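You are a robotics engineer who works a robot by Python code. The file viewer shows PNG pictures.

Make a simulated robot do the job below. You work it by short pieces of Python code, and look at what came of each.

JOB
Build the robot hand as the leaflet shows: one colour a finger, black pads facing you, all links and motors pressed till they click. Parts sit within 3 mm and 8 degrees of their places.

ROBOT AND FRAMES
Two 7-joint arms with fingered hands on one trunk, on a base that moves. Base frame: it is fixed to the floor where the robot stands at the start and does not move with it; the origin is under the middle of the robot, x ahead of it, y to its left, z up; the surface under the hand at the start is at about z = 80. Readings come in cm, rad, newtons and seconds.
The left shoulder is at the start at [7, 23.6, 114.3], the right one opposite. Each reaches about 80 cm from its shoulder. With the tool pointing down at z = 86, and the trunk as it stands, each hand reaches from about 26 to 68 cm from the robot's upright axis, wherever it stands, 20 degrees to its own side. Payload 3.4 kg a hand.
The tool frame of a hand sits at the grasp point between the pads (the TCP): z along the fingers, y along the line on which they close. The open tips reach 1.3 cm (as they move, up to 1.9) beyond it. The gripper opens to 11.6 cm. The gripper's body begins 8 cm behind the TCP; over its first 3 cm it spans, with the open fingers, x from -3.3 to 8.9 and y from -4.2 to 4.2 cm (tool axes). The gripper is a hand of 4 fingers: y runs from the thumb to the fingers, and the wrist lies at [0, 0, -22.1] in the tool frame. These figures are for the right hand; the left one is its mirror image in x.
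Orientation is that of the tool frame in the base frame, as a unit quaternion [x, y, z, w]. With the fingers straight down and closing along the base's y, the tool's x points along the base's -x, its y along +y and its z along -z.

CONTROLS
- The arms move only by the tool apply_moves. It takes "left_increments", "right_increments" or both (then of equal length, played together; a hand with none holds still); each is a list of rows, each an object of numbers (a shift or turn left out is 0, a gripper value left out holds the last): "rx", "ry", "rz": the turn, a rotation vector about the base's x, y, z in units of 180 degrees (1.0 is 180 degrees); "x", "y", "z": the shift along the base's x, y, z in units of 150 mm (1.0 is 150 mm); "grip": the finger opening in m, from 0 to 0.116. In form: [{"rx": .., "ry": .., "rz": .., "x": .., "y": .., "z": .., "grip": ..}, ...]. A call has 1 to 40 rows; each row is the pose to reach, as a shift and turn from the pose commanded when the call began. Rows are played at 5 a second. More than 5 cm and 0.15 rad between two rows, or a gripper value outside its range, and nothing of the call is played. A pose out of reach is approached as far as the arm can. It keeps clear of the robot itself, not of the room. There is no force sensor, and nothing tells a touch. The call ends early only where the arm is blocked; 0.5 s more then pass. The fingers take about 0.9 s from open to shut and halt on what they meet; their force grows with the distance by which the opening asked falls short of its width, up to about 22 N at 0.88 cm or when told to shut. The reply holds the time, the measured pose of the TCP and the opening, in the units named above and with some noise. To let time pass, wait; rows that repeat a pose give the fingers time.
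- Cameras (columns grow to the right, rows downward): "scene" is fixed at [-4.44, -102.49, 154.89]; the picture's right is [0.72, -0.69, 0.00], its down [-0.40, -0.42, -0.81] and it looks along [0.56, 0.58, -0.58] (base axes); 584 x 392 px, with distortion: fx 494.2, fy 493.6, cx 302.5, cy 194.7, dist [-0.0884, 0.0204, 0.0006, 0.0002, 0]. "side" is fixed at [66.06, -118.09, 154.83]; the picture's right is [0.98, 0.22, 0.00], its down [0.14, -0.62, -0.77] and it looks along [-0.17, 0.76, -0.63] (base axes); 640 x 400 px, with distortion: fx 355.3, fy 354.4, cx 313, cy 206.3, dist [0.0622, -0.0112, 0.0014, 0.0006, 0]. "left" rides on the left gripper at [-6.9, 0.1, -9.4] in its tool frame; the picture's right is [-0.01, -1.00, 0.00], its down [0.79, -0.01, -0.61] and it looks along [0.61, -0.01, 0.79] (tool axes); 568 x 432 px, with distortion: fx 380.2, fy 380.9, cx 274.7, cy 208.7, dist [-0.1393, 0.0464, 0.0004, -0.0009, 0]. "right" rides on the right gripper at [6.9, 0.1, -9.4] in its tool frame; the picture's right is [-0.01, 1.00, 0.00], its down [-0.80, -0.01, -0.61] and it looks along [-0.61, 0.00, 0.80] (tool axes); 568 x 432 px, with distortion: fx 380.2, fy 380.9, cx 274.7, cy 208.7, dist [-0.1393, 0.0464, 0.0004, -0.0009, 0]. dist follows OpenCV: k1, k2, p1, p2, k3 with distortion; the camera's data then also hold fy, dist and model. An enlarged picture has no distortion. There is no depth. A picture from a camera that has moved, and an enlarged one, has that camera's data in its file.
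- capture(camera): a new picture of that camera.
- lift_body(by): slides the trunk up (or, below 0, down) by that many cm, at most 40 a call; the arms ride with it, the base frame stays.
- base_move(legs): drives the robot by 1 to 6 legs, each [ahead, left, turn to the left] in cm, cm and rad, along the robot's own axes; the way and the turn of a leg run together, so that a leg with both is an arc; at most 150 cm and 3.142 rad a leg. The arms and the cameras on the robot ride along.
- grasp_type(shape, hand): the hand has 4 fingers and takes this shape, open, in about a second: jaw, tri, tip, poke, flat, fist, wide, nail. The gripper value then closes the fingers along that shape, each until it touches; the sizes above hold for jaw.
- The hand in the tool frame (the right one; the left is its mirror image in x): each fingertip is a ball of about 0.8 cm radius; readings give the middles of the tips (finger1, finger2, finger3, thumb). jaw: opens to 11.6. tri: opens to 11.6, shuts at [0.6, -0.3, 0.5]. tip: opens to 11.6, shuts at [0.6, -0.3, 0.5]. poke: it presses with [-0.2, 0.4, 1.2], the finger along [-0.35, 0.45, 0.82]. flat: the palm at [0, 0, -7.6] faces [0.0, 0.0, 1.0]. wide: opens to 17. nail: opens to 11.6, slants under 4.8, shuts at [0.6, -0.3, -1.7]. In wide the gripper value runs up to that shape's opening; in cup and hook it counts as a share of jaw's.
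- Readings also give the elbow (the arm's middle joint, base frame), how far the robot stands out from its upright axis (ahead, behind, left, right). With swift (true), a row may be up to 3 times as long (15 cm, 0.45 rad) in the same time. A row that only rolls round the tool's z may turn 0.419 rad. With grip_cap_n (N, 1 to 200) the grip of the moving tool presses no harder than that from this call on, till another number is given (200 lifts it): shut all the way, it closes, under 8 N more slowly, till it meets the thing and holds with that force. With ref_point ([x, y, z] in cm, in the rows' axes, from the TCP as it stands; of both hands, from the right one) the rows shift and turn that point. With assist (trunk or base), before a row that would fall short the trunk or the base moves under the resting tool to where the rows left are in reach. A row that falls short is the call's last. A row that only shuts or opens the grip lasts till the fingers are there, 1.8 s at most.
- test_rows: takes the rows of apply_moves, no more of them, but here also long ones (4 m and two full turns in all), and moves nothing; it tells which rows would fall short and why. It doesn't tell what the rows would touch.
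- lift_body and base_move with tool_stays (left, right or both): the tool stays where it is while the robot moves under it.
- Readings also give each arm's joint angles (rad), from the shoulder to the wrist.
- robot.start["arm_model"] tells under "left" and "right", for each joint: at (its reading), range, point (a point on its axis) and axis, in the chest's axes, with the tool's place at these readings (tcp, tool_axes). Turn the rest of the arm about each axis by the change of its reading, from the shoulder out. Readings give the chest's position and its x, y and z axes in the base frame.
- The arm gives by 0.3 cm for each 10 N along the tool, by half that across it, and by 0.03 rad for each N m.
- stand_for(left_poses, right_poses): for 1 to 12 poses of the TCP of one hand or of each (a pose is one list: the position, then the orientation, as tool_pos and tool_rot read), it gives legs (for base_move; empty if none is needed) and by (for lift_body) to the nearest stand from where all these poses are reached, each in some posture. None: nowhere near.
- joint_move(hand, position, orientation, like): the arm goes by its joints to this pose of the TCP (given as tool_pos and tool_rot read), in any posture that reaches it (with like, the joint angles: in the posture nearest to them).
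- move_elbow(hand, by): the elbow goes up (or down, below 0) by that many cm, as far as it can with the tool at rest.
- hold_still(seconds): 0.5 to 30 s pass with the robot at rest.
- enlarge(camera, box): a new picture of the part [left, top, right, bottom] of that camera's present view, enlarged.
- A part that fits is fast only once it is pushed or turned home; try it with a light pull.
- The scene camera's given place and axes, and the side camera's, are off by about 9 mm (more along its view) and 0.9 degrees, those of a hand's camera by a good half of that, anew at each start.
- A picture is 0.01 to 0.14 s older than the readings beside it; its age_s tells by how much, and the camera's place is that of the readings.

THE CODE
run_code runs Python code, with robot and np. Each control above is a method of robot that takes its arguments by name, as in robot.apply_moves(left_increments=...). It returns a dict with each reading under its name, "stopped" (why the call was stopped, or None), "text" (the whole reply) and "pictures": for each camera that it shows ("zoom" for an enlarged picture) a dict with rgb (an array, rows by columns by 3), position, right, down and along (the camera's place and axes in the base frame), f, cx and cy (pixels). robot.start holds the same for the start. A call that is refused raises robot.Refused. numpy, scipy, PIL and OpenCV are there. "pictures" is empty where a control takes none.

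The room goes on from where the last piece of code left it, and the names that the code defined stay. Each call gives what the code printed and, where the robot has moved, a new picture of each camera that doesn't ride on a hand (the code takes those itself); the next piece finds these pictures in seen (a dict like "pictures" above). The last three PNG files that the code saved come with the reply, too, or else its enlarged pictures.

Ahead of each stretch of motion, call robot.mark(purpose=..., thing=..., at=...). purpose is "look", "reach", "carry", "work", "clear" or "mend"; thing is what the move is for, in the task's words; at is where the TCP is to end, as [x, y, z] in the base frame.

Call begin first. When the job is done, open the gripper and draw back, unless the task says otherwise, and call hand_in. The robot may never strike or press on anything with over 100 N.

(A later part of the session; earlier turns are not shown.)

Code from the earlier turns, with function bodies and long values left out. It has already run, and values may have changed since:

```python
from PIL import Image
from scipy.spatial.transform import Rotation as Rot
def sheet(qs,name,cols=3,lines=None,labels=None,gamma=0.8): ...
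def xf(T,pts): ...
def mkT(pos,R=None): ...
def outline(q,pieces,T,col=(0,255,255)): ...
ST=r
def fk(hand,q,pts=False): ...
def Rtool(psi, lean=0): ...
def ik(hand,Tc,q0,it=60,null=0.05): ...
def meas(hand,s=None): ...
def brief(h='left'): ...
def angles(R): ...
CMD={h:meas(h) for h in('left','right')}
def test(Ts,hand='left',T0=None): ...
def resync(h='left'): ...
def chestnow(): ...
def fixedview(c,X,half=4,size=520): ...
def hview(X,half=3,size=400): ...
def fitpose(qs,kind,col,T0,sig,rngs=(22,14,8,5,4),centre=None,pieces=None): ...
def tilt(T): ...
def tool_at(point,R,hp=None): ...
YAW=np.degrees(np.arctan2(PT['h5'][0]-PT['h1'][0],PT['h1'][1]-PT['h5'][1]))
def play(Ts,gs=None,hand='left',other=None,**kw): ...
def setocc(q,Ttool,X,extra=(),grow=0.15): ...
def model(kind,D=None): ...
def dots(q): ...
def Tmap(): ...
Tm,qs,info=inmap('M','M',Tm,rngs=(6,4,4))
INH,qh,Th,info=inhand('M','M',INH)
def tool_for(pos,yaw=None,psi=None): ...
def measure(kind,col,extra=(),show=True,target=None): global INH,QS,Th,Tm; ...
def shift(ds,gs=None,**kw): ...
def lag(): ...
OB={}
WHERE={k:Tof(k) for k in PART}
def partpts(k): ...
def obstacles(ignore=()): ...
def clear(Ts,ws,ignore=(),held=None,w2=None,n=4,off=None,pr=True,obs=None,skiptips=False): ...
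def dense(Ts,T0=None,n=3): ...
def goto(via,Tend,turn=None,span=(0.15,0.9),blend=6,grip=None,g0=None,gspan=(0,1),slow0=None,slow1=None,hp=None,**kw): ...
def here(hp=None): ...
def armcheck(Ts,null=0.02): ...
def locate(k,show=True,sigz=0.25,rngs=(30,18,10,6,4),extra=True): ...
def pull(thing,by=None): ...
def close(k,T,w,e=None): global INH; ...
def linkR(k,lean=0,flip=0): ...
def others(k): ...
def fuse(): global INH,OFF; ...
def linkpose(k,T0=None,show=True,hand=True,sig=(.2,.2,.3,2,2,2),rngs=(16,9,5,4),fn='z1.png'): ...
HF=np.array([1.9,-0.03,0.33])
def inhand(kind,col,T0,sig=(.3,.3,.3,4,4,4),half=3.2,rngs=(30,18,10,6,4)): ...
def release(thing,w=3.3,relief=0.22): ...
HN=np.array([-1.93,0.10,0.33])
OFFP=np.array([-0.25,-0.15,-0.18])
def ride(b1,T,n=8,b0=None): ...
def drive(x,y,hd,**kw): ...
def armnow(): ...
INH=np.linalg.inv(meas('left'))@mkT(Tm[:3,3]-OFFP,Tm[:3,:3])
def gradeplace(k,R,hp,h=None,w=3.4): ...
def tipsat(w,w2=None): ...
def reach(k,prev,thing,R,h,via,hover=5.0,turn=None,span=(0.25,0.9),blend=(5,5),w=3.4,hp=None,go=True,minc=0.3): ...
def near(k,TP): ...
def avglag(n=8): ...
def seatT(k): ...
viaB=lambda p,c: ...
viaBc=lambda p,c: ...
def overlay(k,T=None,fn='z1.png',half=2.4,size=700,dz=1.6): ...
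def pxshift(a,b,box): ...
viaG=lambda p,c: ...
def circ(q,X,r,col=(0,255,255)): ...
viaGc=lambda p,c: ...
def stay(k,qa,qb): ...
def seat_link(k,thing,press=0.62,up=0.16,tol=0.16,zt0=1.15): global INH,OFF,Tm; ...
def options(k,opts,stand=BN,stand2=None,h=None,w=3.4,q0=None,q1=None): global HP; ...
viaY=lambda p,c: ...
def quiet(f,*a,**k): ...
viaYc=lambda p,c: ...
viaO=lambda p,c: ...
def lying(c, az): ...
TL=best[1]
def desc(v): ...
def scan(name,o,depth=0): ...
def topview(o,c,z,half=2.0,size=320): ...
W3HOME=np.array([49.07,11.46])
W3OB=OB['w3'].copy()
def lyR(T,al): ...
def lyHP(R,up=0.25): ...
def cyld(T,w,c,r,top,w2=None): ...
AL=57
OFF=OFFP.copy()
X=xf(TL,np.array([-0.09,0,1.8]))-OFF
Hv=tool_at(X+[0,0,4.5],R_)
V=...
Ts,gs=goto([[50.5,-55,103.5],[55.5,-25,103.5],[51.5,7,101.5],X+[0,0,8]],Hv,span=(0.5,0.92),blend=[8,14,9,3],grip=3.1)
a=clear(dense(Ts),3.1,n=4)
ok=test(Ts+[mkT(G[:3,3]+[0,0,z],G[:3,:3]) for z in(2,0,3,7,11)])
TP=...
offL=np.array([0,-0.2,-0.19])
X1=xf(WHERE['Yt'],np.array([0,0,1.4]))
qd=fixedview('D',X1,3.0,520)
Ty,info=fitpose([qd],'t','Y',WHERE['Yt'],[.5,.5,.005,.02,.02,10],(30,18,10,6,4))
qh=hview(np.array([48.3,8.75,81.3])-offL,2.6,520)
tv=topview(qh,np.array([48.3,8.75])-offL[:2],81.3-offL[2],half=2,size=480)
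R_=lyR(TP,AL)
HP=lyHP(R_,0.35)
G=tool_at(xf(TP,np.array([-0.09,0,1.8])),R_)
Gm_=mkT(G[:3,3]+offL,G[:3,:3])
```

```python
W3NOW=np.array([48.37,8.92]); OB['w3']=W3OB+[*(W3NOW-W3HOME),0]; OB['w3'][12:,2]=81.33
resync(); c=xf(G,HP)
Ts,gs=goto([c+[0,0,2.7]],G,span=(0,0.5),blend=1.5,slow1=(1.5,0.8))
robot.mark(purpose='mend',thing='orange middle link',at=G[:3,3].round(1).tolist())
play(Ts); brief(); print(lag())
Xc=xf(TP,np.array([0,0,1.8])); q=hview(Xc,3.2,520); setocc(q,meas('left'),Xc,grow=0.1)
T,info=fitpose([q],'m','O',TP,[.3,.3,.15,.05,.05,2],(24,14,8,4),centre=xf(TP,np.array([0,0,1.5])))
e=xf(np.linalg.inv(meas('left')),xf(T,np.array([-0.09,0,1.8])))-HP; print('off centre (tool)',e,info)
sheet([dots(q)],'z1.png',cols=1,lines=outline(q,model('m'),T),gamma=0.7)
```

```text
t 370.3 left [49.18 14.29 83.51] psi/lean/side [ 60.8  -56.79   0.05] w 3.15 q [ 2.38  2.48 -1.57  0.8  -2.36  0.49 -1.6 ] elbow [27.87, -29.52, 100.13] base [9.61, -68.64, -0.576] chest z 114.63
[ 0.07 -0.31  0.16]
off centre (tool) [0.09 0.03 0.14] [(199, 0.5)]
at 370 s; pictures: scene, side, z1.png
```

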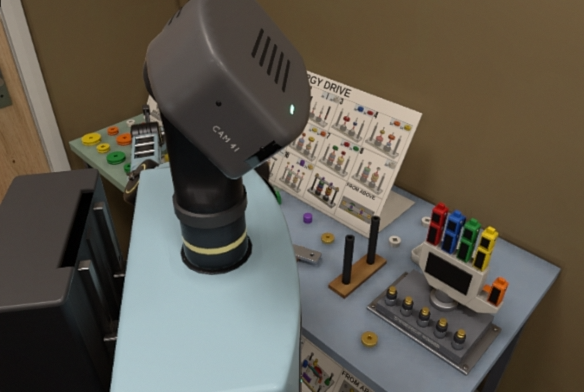

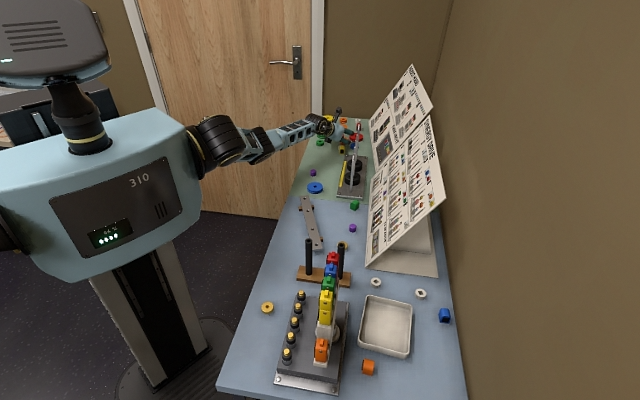

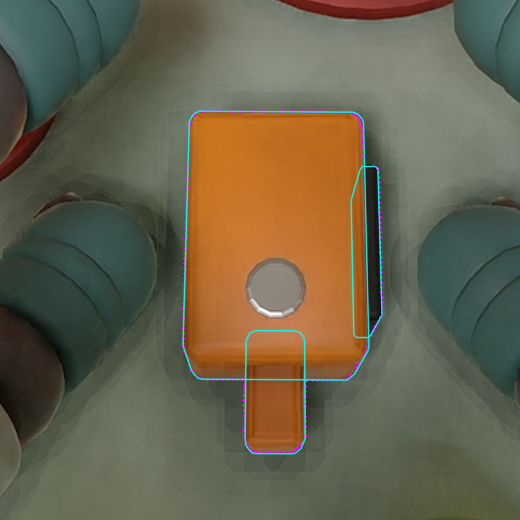

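```python
e2=e+meas('left')[:3,:3].T@np.array([0,0,-0.06])
close('Om',T,0.3,e2); brief()
print('pair in part frame',xf(np.linalg.inv(INH),HF))
```

```text
held pos [49.77 15.24 81.01] yaw 151.3 tilt(x,y) [-28.6 -61.3] [(100, 0.4)] w 1.03 [[-1.94, 0.34, 0.11], [1.85, 1.59, 0.37], [1.89, -1.63, 0.38], [-1.76, -0.59, 0.17]]
t 375.6 left [49.33 14.33 83.1 ] psi/lean/side [ 60.86 -57.19  -0.07] w 1.03 q [ 2.39  2.48 -1.57  0.78 -2.35  0.48 -1.61] elbow [27.78, -29.39, 100.14] base [9.61, -68.64, -0.576] chest z 114.63
pair in part frame [-0.07 -0.26  1.76]
at 376 s; pictures: scene, side, z2.png
```

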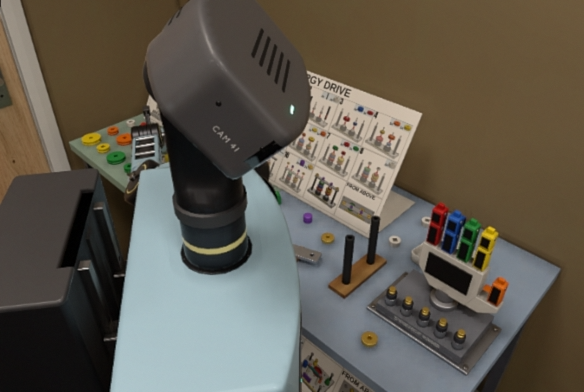

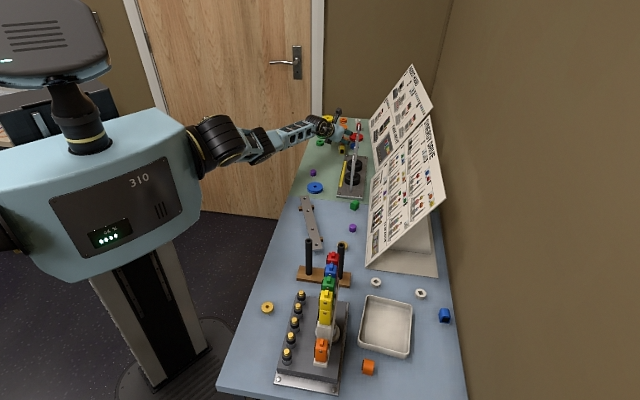

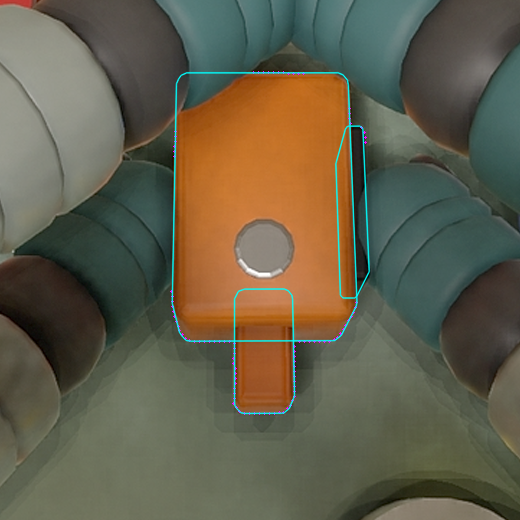

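```python
from scipy.ndimage import gaussian_filter1d
def goto2(via,Tend,keys,turn=None,blend=6,slow0=None,slow1=None,vmax=4.4,acc=1.3,wmax=0.135,hp=None,sm=4.0,T0=None):
    """keys: (share of the path, share of the yaw change, lean) ; the rest of the tilt blends in with the yaw"""
    hp=HP if hp is None else hp; T0=CMD['left'] if T0 is None else T0
    P_=[xf(T0,hp)]+[np.array(p,float) for p in via]+[xf(Tend,hp)]; D=[P_[0]]; bl=blend if hasattr(blend,'__len__') else [blend]*len(P_)
    def line(a,b):
        n=max(2,int(np.linalg.norm(b-a)/0.05)); return [a+(b-a)*t for t in np.linspace(0,1,n)[1:]]
    for i in range(1,len(P_)-1):
        a,b,c=P_[i-1],P_[i],P_[i+1]; la,lc=np.linalg.norm(a-b),np.linalg.norm(c-b)
        ra=min(bl[i-1],la*(0.5 if i>1 else 0.98)); rc=min(bl[i-1]*1.5,lc*(0.5 if i<len(P_)-2 else 0.98))
        s=b+(a-b)*ra/la; e=b+(c-b)*rc/lc; D+=line(D[-1],s)
        D+=[(1-t)**2*s+2*t*(1-t)*b+t*t*e for t in np.linspace(0,1,max(4,int((ra+rc)/0.05)))[1:]]
    D+=line(D[-1],P_[-1]); D=np.array(D); s=np.r_[0,np.cumsum(np.maximum(np.linalg.norm(np.diff(D,axis=0),axis=1),1e-6))]; L=s[-1]
    s2=np.linspace(0,L,int(L/0.05)); D=np.c_[[np.interp(s2,s,D[:,k]) for k in range(3)]].T; s=s2; ds=np.diff(s)
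    a0,a1=angles(T0[:3,:3]),angles(Tend[:3,:3]); dpsi=(a1[0]-a0[0]+180)%360-180
    if turn is not None: dpsi+=360*round((turn-dpsi)/360)
    K=[(0,0,a0[1])]+[(f,u,a0[1] if l=='0' else a1[1] if l=='1' else l) for f,u,l in keys]+[(1,1,a1[1])]; K=np.array(K,float)
    def sch(col):
        y=gaussian_filter1d(np.interp(s/L,K[:,0],K[:,col]),sm/0.05/2,mode='nearest'); return y+np.interp(s,[0,L],[K[0,col]-y[0],K[-1,col]-y[-1]])
    U,LN=sch(1),sch(2)
    r0=Rot.from_matrix(Rtool(a0[0],a0[1]).T@T0[:3,:3]).as_rotvec(); r1=Rot.from_matrix(Rtool(a1[0],a1[1]).T@Tend[:3,:3]).as_rotvec()
    du=np.radians(np.hypot(np.gradient(U*dpsi,s),np.gradient(LN,s)))
    v=np.minimum(vmax,wmax/np.maximum(du,1e-9))
    tg=np.gradient(D,s,axis=0); kap=gaussian_filter1d(np.linalg.norm(np.gradient(tg,s,axis=0),axis=1),3); v=np.minimum(v,np.sqrt(1.6*acc/np.maximum(kap,1e-6)))
    if slow0: v[s<slow0[0]]=np.minimum(v[s<slow0[0]],slow0[1])
    if slow1: v[s>L-slow1[0]]=np.minimum(v[s>L-slow1[0]],slow1[1])
    v[0]=min(v[0],0.5); v[-1]=min(v[-1],0.3)
    for i in range(1,len(v)): v[i]=min(v[i],np.sqrt(v[i-1]**2+2*acc*ds[i-1]))
    for i in range(len(v)-2,-1,-1): v[i]=min(v[i],np.sqrt(v[i+1]**2+2*acc*ds[i]))
    t=np.r_[0,np.cumsum(ds/(0.5*(v[1:]+v[:-1])))]; n=max(1,int(np.ceil(t[-1]-0.02))); ss=np.interp(np.arange(1,n+1)*t[-1]/n,t,s); out=[]
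    for x_ in ss:
        u=np.interp(x_,s,U); R=Rtool(a0[0]+u*dpsi,np.interp(x_,s,LN))@Rot.from_rotvec(r0+(r1-r0)*u).as_matrix()
        out.append(tool_at([np.interp(x_,s,D[:,k]) for k in range(3)],R,hp))
    return out
OFF=OFFP.copy(); S=seatT('Om'); H=tool_for(S[:3,3]+[0,0,1.45],yaw=YAW); c=xf(H,HP); p=here(); print(np.array(angles(H[:3,:3])),c)
tail=[mkT(H[:3,3]-[0,0,z],H[:3,:3]) for z in(1,2.1)]
for keys in([(0.04,0,'0'),(0.25,0.05,-10),(0.65,0.7,5),(0.93,1,'1')],[(0.04,0,'0'),(0.3,0.15,-5),(0.7,0.85,0),(0.94,1,'1')]):
    Ts=goto2([p+[0,0,8],[51.5,7,101.5],[55.5,-25,103],[50.5,-62,102.5],c+[-7,-1,4.5],c+[0,-0.4,3]],H,keys,turn=-148,blend=[4,9,14,10,6,2],slow0=(1,0.9),slow1=(1.5,1))
    clear(dense(Ts)[6:],1.9,['Om'],held=('Om',INH),w2=0,n=6); test(Ts+tail); armcheck(Ts+tail)
```

```text
[-87.32  32.46  -0.12] [ 59.37 -84.33  98.02]
clearance [("Rm'", (0.54, 70)), ("Op'", (0.58, 98)), ('Bm', (0.6, 72)), ('Rm', (0.6, 72)), ('Gm', (0.6, 73)), ('Ym', (0.72, 75))]
37 rows: every row is in reach
arm [("Ym'", (6.1, 36)), ("Bm'", (6.7, 36))] end q [ 1.74 -0.03 -2.03  0.76 -1.24  1.94 -1.82] q7 range -1.84 -0.96
clearance [("Op'", (0.58, 98)), ("Rm'", (1.2, 70)), ('Ym', (1.26, 77)), ("Ym'", (1.26, 80)), ("Bm'", (1.29, 71)), ('Rm', (1.29, 72))]
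37 rows: every row is in reach
arm [("Ym'", (6.1, 36)), ("Bm'", (6.7, 36))] end q [ 1.74 -0.04 -2.03  0.76 -1.24  1.94 -1.82] q7 range -1.84 -1.1
at 379 s; pictures: scene, side
```

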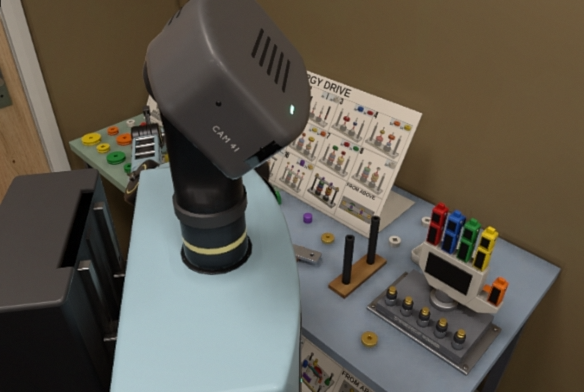

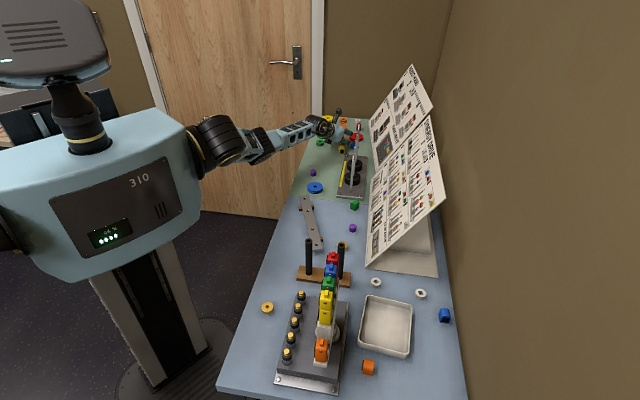

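```python
keys=[(0.04,0,'0'),(0.3,0.15,-5),(0.66,0.85,0),(0.94,1,'1')]
Ts=goto2([p+[0,0,8],[51.5,7,101.5],[55.5,-25,103],[49.5,-62,102.5],c+[-8.5,-1.5,4.5],c+[0,-0.4,3]],H,keys,turn=-148,blend=[4,9,14,10,6,2],slow0=(1,0.9),slow1=(1.5,1))
a=clear(dense(Ts)[6:],1.9,['Om'],held=('Om',INH),w2=0,n=6); ok=test(Ts+tail); armcheck(Ts+tail)
if ok and a[1][1][0]>1.2:
    robot.mark(purpose='carry',thing='orange middle link',at=(H[:3,3]-[0,0,1.45]).round(1).tolist())
    play(Ts); WHERE['Om']=None; brief(); print(ST['left_fingertips'])
    if ST['left_width']>0.6: measure('m','O',extra=others('Om'),target=S[:3,3])
```

```text
clearance [("Op'", (0.58, 104)), ('Op', (1.51, 104)), ('palm', (1.7, 104)), ('rb', (1.77, 0)), ('rs', (1.89, 0)), ('w3', (1.92, 0))]
39 rows: every row is in reach
arm [("Ym'", (6.1, 38)), ("Bm'", (6.7, 38))] end q [ 1.74 -0.04 -2.03  0.76 -1.24  1.94 -1.82] q7 range -1.84 -1.09
t 390.3 left [ 59.75 -86.81  97.29] psi/lean/side [-87.17  32.45  -0.44] w 1.02 q [ 1.84 -0.04 -2.13  0.8  -1.1   1.93 -1.83] elbow [49.63, -70.22, 120.36] base [9.61, -68.65, -0.576] chest z 114.6
[[-1.94, 0.34, 0.11], [1.85, 1.59, 0.37], [1.89, -1.63, 0.38], [-1.76, -0.59, 0.17]]
hand pos [ 59.7  -84.82  96.22] yaw 3.0 tilt(x,y) [ 0.6 -1.8] [(91, 0.4)] | map pos [ 59.7  -84.87  95.83] yaw 2.9 tilt(x,y) [0.  0.2] [(85, 0.2), (0, None)] | OFF [-0.01 -0.02 -0.4 ] | in tool [2.13 0.05 0.25]
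error to target [ 0.5  -0.3   1.19]
at 392 s; pictures: scene, side, z1.png
```

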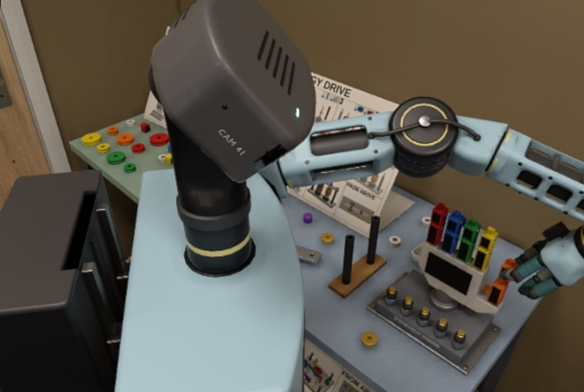

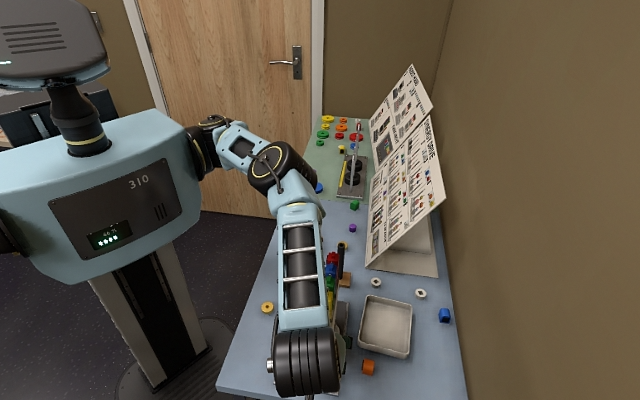

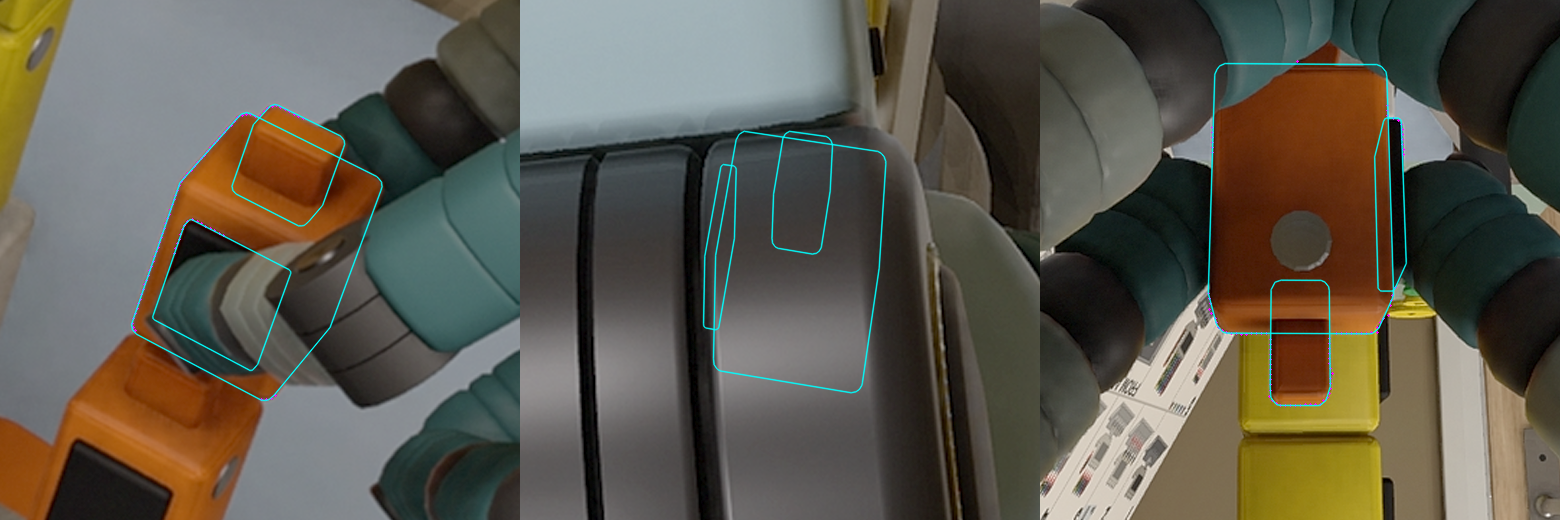

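```python
def handoff(keys,own='Om',show='z2.png',off0=None):
    """OFF from built links seen in the hand camera"""
    off0=OFFP.copy() if off0 is None else off0; Tt=meas('left'); out=[]; qs=[]
    for k in keys:
        T0=seatT(k); T0[:3,3]-=off0; h=dict(p=4.5,m=3.0,t=2.8)[k[1]]; Xc=xf(T0,np.array([0,0,h/2])); q=hview(Xc,3.4,520)
        ex=[xf(Tt@INH,p) for p in partpts(own)]+[xf(seatT(j),p)-off0 for j in WHERE if j!=k and j!=own and j[0]!='M' and WHERE[j] is not None and WHERE[j][2,3]>85 for p in partpts(j)[:1] if j[0]!=k[0]]
        setocc(q,Tt,Xc,ex,grow=0.1)
        T,info=fitpose([q],k[1],k[0],T0,[.4,.4,.4,.3,.3,.3],(30,18,10,6,4)); o=xf(seatT(k),np.array([0,0,2.]))-xf(T,np.array([0,0,2.])); print(k,'OFF',o,info); out.append(o); qs.append((q,k,T))
    if show: sheet([dots(q) for q,k,T in qs],show,cols=len(qs),lines={i:outline(q,model(k[1]),T) for i,(q,k,T) in enumerate(qs)},gamma=0.7)
    return out
o=handoff(['Yp','Ym'])
print('scene dir',(Tm[:3,3]-QS[0]['position'])/np.linalg.norm(Tm[:3,3]-QS[0]['position']))
Image.fromarray(robot.capture(camera='left')['pictures']['left']['rgb']).resize((1136,864),Image.LANCZOS).save('z3.png')
```

```text
Yp OFF [-0.29 -0.01 -0.07] [(60, 0.1)]
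Ym OFF [-0.28 -0.21 -0.19] [(184, 0.5)]
scene dir [ 0.72  0.2  -0.66]
at 396 s; pictures: z2.png, z3.png
```

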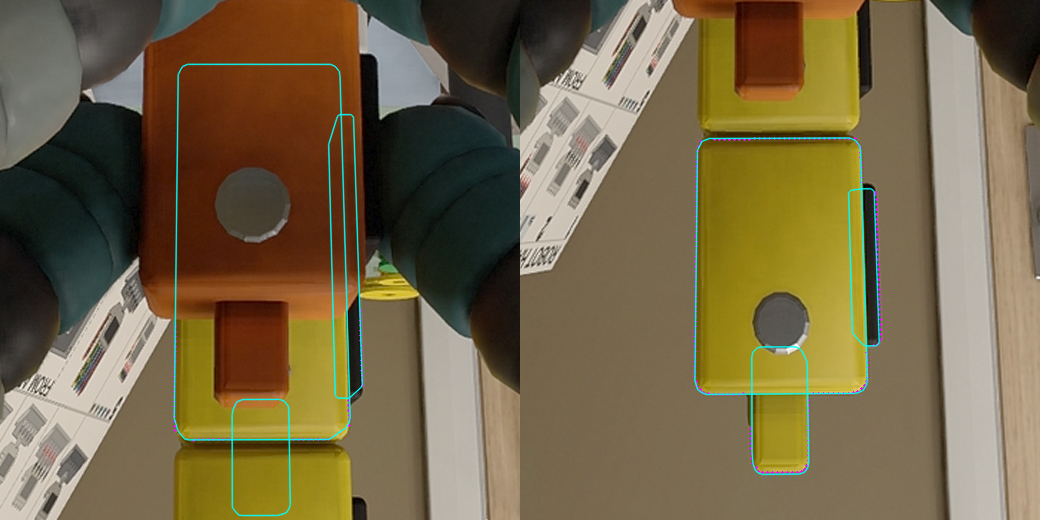

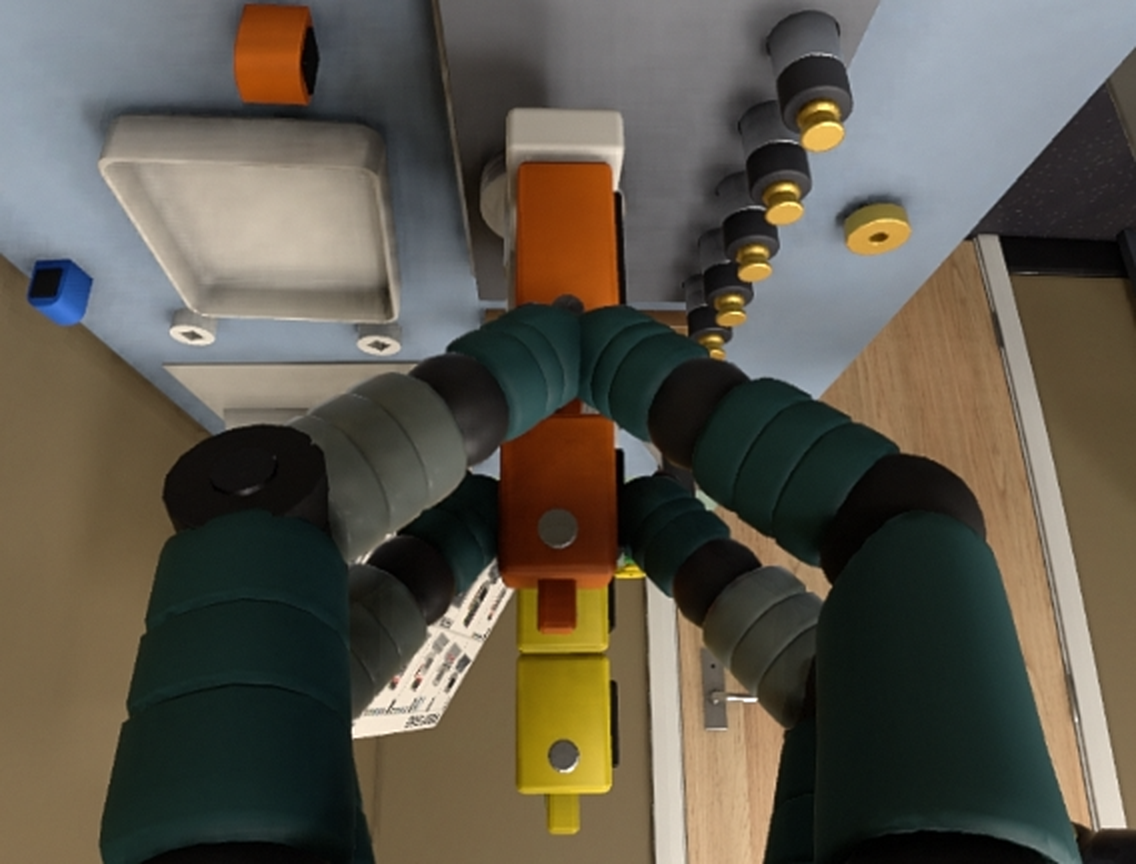

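```python
def measure2(k,refs,show=True):
    global INH,Tm,Th,OFF
    kd=k[1]; INH,qh,Th,ih=inhand(kd,k[0],INH,sig=(.15,.15,.15,1,1,1),rngs=(14,8,5,4))
    o=np.array(handoff(refs,own=k,show=None)); T0=Th.copy(); T0[:3,3]+=[o[:,0].mean(),OFF[1],OFF[2]]
    Xc=xf(T0,np.array([0,0,1.5])); q=fixedview('S',Xc,2.8,520); setocc(q,Tmap(),Xc,others(k))
    Tm,im=fitpose([q],kd,k[0],T0,[.02,.4,.4,1.5,0.3,0.5],(20,12,7,4,4))
    print(k,'from its seat',tilt(np.linalg.inv(seatT(k))@Tm),ih,im); fuse()
    if show: sheet([dots(q),dots(qh)],'z1.png',cols=2,lines={0:outline(q,model(kd),Tm),1:outline(qh,model(kd),Th)},gamma=0.7)
OFF=np.array([-0.28,-0.15,-0.17]); measure2('Om',['Op','Ym']); print(OFF)
err=np.linalg.inv(S)@Tm
if np.abs(err[:2,3]).max()<0.6 and err[2,3]>1.3:
    resync(); Ts=[tool_for(S[:3,3]+[0,0,z],yaw=YAW) for z in(err[2,3]-0.1,1.2)]
    if test(Ts+[tool_for(S[:3,3]+[0,0,-0.65],yaw=YAW)]):
        robot.mark(purpose='carry',thing='orange middle link',at=(Ts[-1][:3,3]-[0,0,1.2]).round(1).tolist())
        play(Ts); brief(); measure2('Om',['Op','Ym']); print(OFF)
```

```text
Op OFF [-0.26 -0.03 -0.2 ] [(114, 0.2)]
Ym OFF [-0.28 -0.21 -0.19] [(184, 0.5)]
Om from its seat pos [ 0.21 -0.39  1.42] yaw 0.4 tilt(x,y) [0.6 0.4] [(90, 0.3)] [(109, 0.3)]
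[-0.27 -0.14 -0.18]
3 rows: every row is in reach
t 403.3 left [ 59.41 -86.3   97.02] psi/lean/side [-87.75  32.43   0.4 ] w 1.02 q [ 1.86 -0.01 -2.13  0.87 -1.11  1.91 -1.79] elbow [49.66, -69.91, 120.76] base [9.61, -68.64, -0.576] chest z 114.6
Op OFF [-0.26  0.15 -0.34] [(122, 0.4)]
Ym OFF [-0.22 -0.27 -0.11] [(185, 0.7)]
Om from its seat pos [-0.03  0.05  1.25] yaw -0.3 tilt(x,y) [-0.4  0.4] [(98, 0.5)] [(91, 0.4)]
[-0.24 -0.18 -0.08]
at 407 s; pictures: scene, side, z1.png
```

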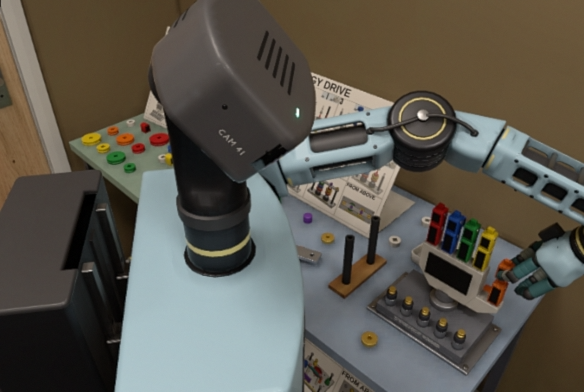

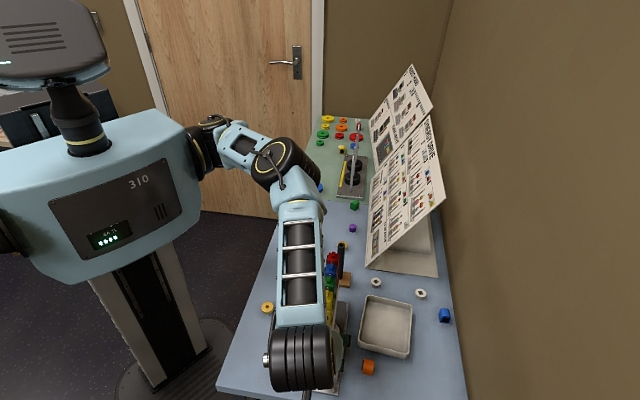

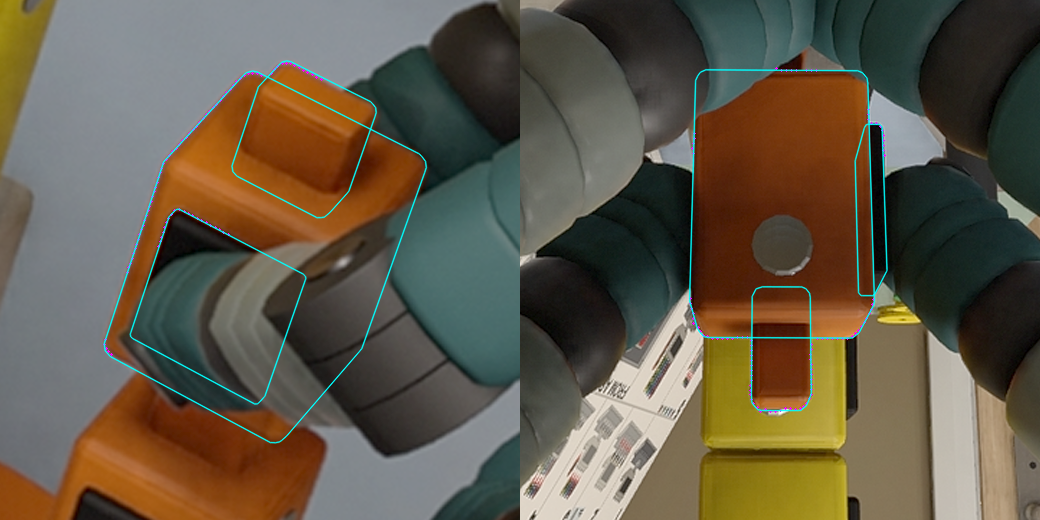

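```python
def scenepose(k,z0=0):
    S=seatT(k); T0=mkT(S[:3,3]+[0,0,z0],S[:3,:3]); Xc=xf(T0,np.array([0,0,1.5])); q=fixedview('S',Xc,2.4,700); setocc(q,Tmap(),Xc,others(k))
    T,im=fitpose([q],k[1],k[0],T0,[.01,.2,.3,1.5,0.3,0.5],(26,14,7,4,4)); D=np.linalg.inv(S)@T; print(k,'from its seat (scene)',tilt(D),im); return q,D[:3,3]
resync(); press=0.66
Ts=[tool_for(S[:3,3]+[0,0,z],yaw=YAW) for z in(1.0,0.7,0.4,0.05,-press*0.55,-press)]
robot.mark(purpose='work',thing='orange middle link',at=Ts[-3][:3,3].round(1).tolist())
play(Ts); print('pressed: lag',lag(),ST['left_width']); qa,d=scenepose('Om')
sheet([qa,qa],'z1.png',cols=2,lines={0:outline(qa,model('m'),S),1:[]},gamma=0.6)
```

```text
pressed: lag [-0.14 -0.07  0.54] 1.04
Om from its seat (scene) pos [-0.   -0.   -0.01] yaw 0.1 tilt(x,y) [0.1 0. ] [(173, 0.4)]
at 409 s; pictures: scene, side, z1.png
```

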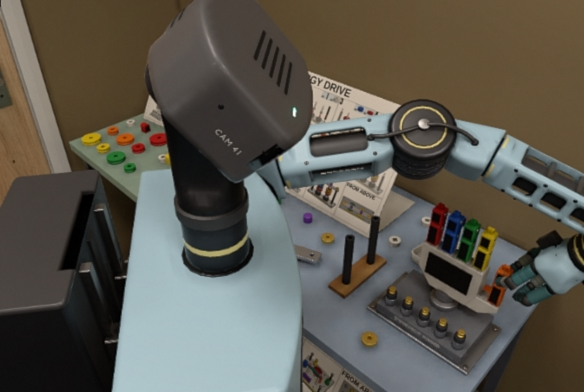

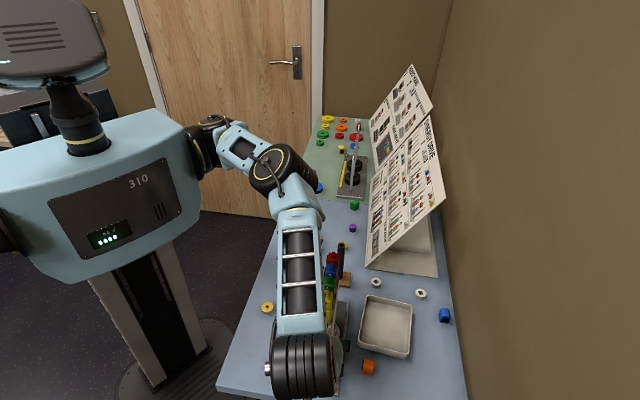

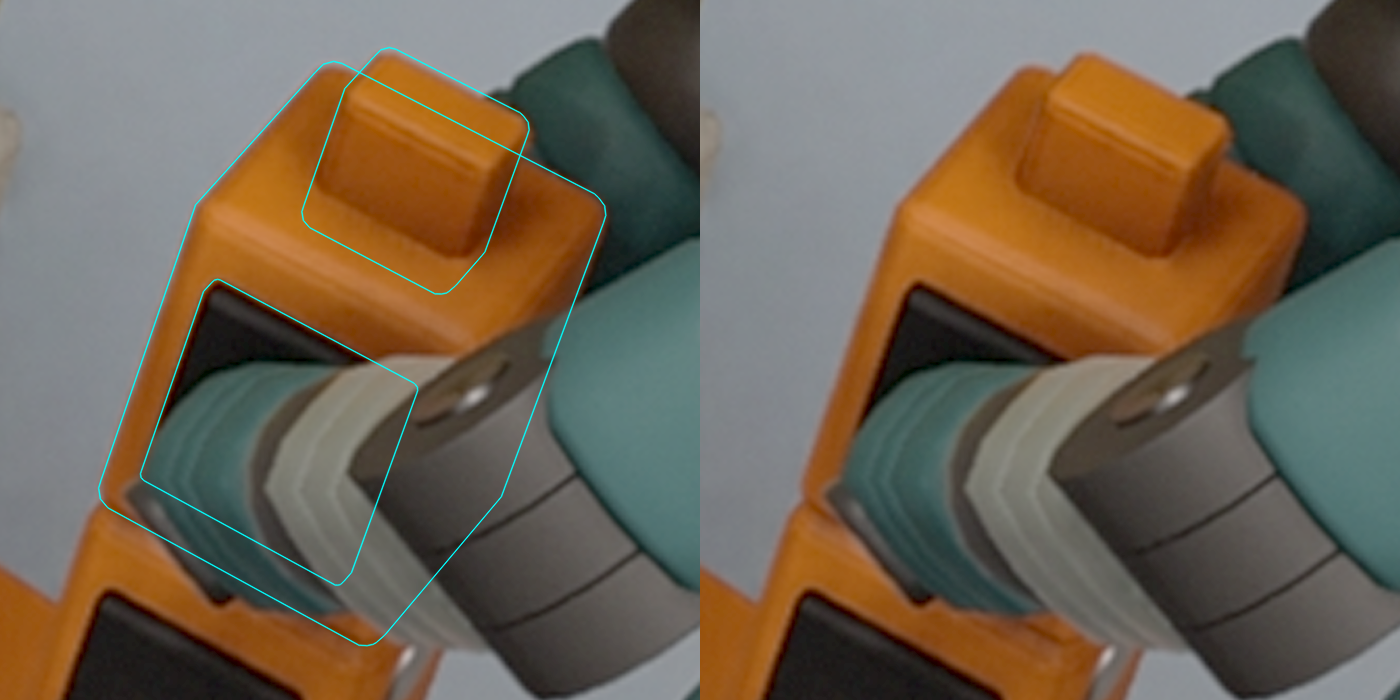

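```python
pull('orange middle link',by=0.66+0.14); qb,d=scenepose('Om'); print(pxshift(qa,qb,(300,40,500,260)))
sheet([qb],'z1.png',cols=1,lines=outline(qb,model('m'),S),gamma=0.6); WHERE['Om']=S.copy()
```

```text
pulled: lag [-0.04 -0.01  0.  ] hand rose 0.26
Om from its seat (scene) pos [ 0.    0.   -0.01] yaw 0.3 tilt(x,y) [-0.   0.3] [(154, 0.4)]
(-5, -5, 0.965)
at 411 s; pictures: scene, side, z1.png
```

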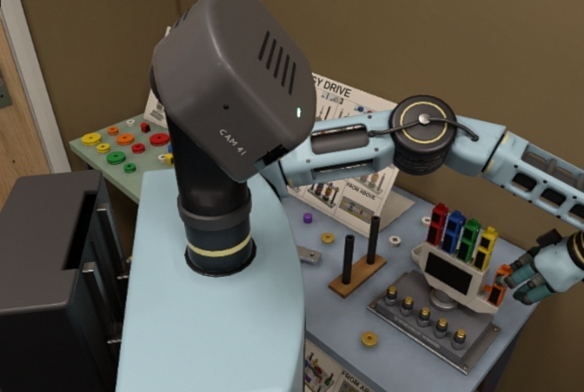

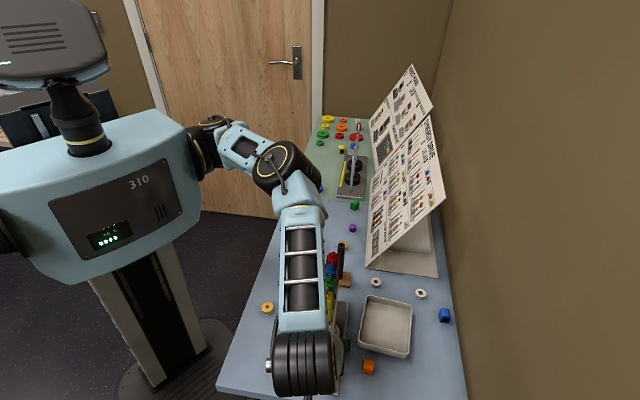

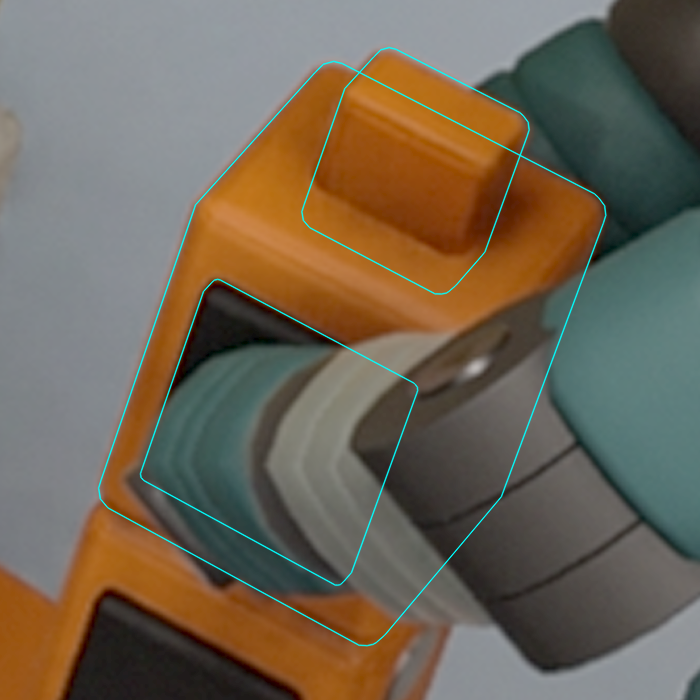

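```python
robot.mark(purpose='work',thing='orange middle link, light pull',at=(meas('left')[:3,3]+[0,0,0.1]).round(1).tolist())
shift([[0,0,0.2]]); print(lag()); qc,d=scenepose('Om'); print(pxshift(qb,qc,(300,40,500,260)))
sheet([qc],'z1.png',cols=1,lines=outline(qc,model('m'),S),gamma=0.6)
```

```text
[-0.01 -0.01 -0.16]
Om from its seat (scene) pos [ 0. -0. -0.] yaw 0.2 tilt(x,y) [-0.   0.2] [(153, 0.5)]
(1, -1, 0.996)
at 413 s; pictures: scene, side, z1.png
```

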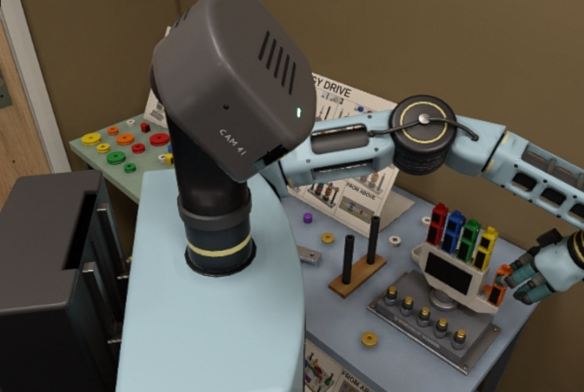

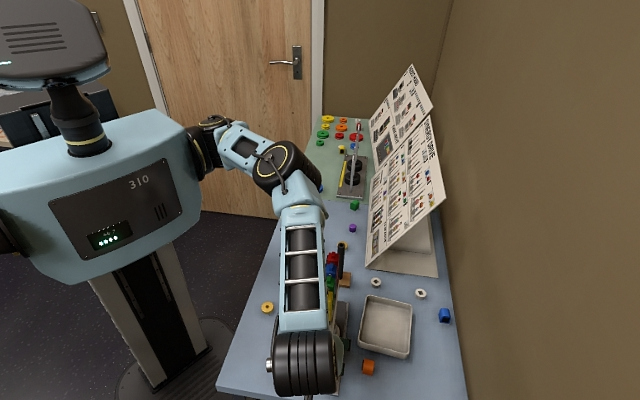

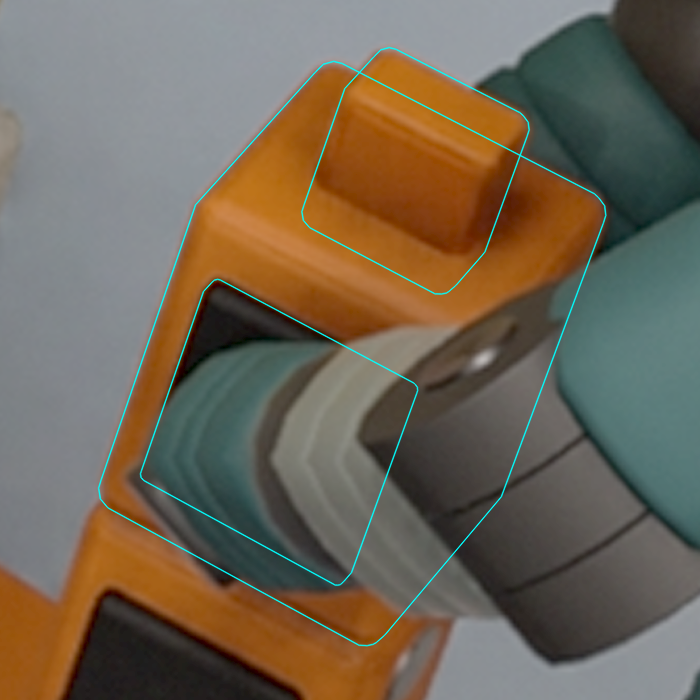

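```python
def truearm(q,C=None):
    """true distance from the forearm axis to the built parts, less its half size"""
    C=chestnow() if C is None else C; T,P_,A_=fk('left',np.array(q),True); Pw=xf(C,P_); X=np.array([Pw[3]+(Pw[5]-Pw[3])*t for t in np.linspace(0,1,30)]); r=np.interp(np.linspace(0,1,30),[0,0.2,0.3,0.8,0.87,1],[6.5,6,4.2,4.2,5.2,5.2])
    Y=np.vstack([xf(T_,p) for k,T_ in WHERE.items() if T_ is not None and T_[2,3]>85 for p in partpts(k)])
    return round(float((np.linalg.norm(X[:,None]-Y[None],axis=2).min(1)-r).min()),1),Pw[3].round(1)
def armpath(Ts,null=0.02):
    q=np.array(ST['left_joint angles']); C=chestnow(); o=[]
    for T_ in Ts: q,e,P_=ik('left',np.linalg.inv(C)@T_,q,it=5,null=null); o.append(truearm(q,C)[0])
    print('forearm to built fingers',min(o),int(np.argmin(o)),truearm(q,C))
HP=HN.copy(); OFF=OFFP.copy()
LO=24; R_=linkR('Ot',LO); X=xf(WHERE['Ot'],np.array([0,0,1.85]))-OFF; Hv=tool_at(X+[0,0,4.5],R_); G=tool_at(X,R_); p=here(); print(p)
Ts=goto2([p+[0,0,5.5],[65,-85.5,101.5],X+[0.5,-0.5,13]],Hv,[(0.09,0,'0'),(0.35,0.5,0),(0.62,1,15),(0.8,1,'1')],turn=175,blend=[3,4,5],slow0=(1,1))
clear(dense(Ts),3.4,['Om'],n=5); clear(dense(Ts),3.4,obs={n:v for n,v in obstacles().items() if n[:2]=='Om'},n=1); test(Ts+[G]); armcheck(Ts+[G]); armpath(Ts+[G]); print(truearm(ST['left_joint angles']))
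```

```text
[ 59.63 -87.79  94.79]
clearance [('Ym', (-0.27, 37)), ("Ym'", (-0.19, 46)), ('Yp', (0.82, 20)), ("Yp'", (0.83, 37)), ("Op'", (1.17, 2))]
clearance [('Om', (0.24, 4))]
29 rows: every row is in reach
arm [('Rp', (0.7, 28)), ('Rm', (0.7, 28))] end q [ 1.41  0.92 -1.69  1.51 -1.45  0.94  1.05] q7 range -1.77 1.12
forearm to built fingers 2.6 28 (2.6, array([ 55.4, -46.2, 111.2]))
(10.0, array([ 49.9, -69.7, 120.1]))
at 415 s; pictures: scene, side
```

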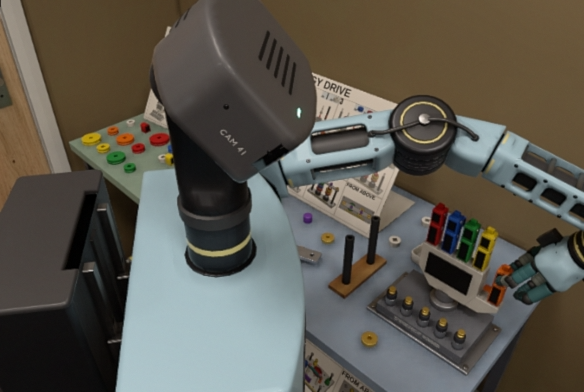

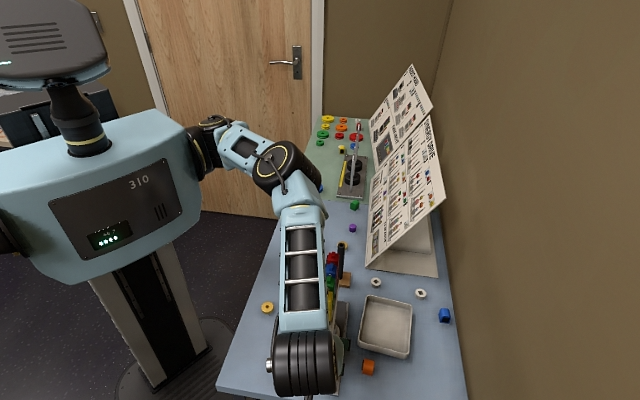

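```python
for v_,keys in(([p+[0,-0.3,5.5],[68,-87.5,101.5],X+[1.0,-1.5,13]],[(0.08,0,'0'),(0.2,0.1,20),(0.42,0.55,0),(0.66,1,15),(0.82,1,'1')]),
               ([p+[0,-0.3,6.0],[69,-87,102],X+[1.5,-1.0,12]],[(0.08,0,'0'),(0.24,0.12,15),(0.45,0.6,0),(0.68,1,15),(0.84,1,'1')])):
    Ts=goto2(v_,Hv,keys,turn=175,blend=[3,4,5],slow0=(1,1))
    clear(dense(Ts),3.4,['Om'],n=5); clear(dense(Ts),3.4,obs={n:v for n,v in obstacles().items() if n[:2]=='Om'},n=1); test(Ts+[G]); armpath(Ts+[G])
```

```text
clearance [('Ym', (1.14, 49)), ("Op'", (1.23, 2)), ('Op', (1.49, 4)), ('Yp', (1.5, 21)), ("Ym'", (1.84, 51))]
clearance [('Om', (0.41, 4))]
30 rows: every row is in reach
forearm to built fingers 2.6 29 (2.6, array([ 55.4, -46.2, 111.1]))
clearance [("Op'", (1.24, 2)), ('Ym', (1.37, 21)), ('Yp', (1.39, 21)), ('Op', (1.51, 4)), ("Ym'", (1.87, 19))]
clearance [('Om', (0.44, 4))]
30 rows: every row is in reach
forearm to built fingers 2.6 29 (2.6, array([ 55.4, -46.2, 111.1]))
at 418 s; pictures: scene, side
```

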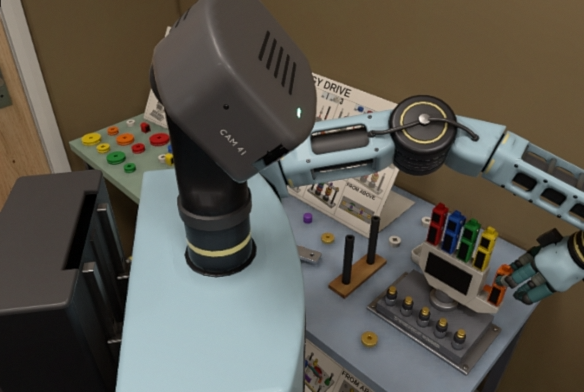

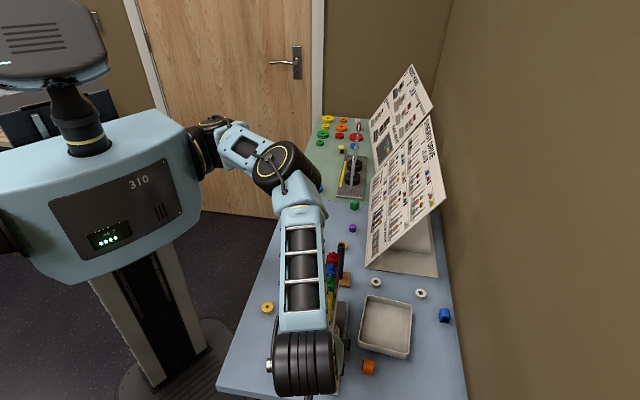

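```python
release('orange middle link',3.4,relief=0.3)
Ts=goto2(v_,Hv,keys,turn=175,blend=[3,4,5],slow0=(1,1))
robot.mark(purpose='reach',thing='orange tip',at=G[:3,3].round(1).tolist())
play(Ts); brief(); print(truearm(ST['left_joint angles'])); TP=locate('Ot')
T,d=linkpose('Om',hand=False,fn='z2.png')
```

```text
t 426.2 left [ 68.57 -81.39  87.72] psi/lean/side [87.73 23.74 -0.23] w 3.46 q [ 1.88  0.86 -2.2   1.57 -1.14  0.82  1.02] elbow [55.25, -46.9, 118.84] base [9.61, -68.64, -0.576] chest z 114.43
(4.5, array([ 55.4, -47.1, 118.7]))
Ot pos [ 68.65 -79.67  80.36] yaw -3.1 tilt(x,y) [-0.  0.] [(143, 0.4)] OFF here [-0.34 -0.2  -0.36]
Om from its seat: pos [ 0.    0.01 -0.  ] yaw -0.1 tilt(x,y) [-0.3  0.1] [(286, 0.7), (147, 0.6)]
at 426 s; pictures: scene, side, z1.png, z2.png
```

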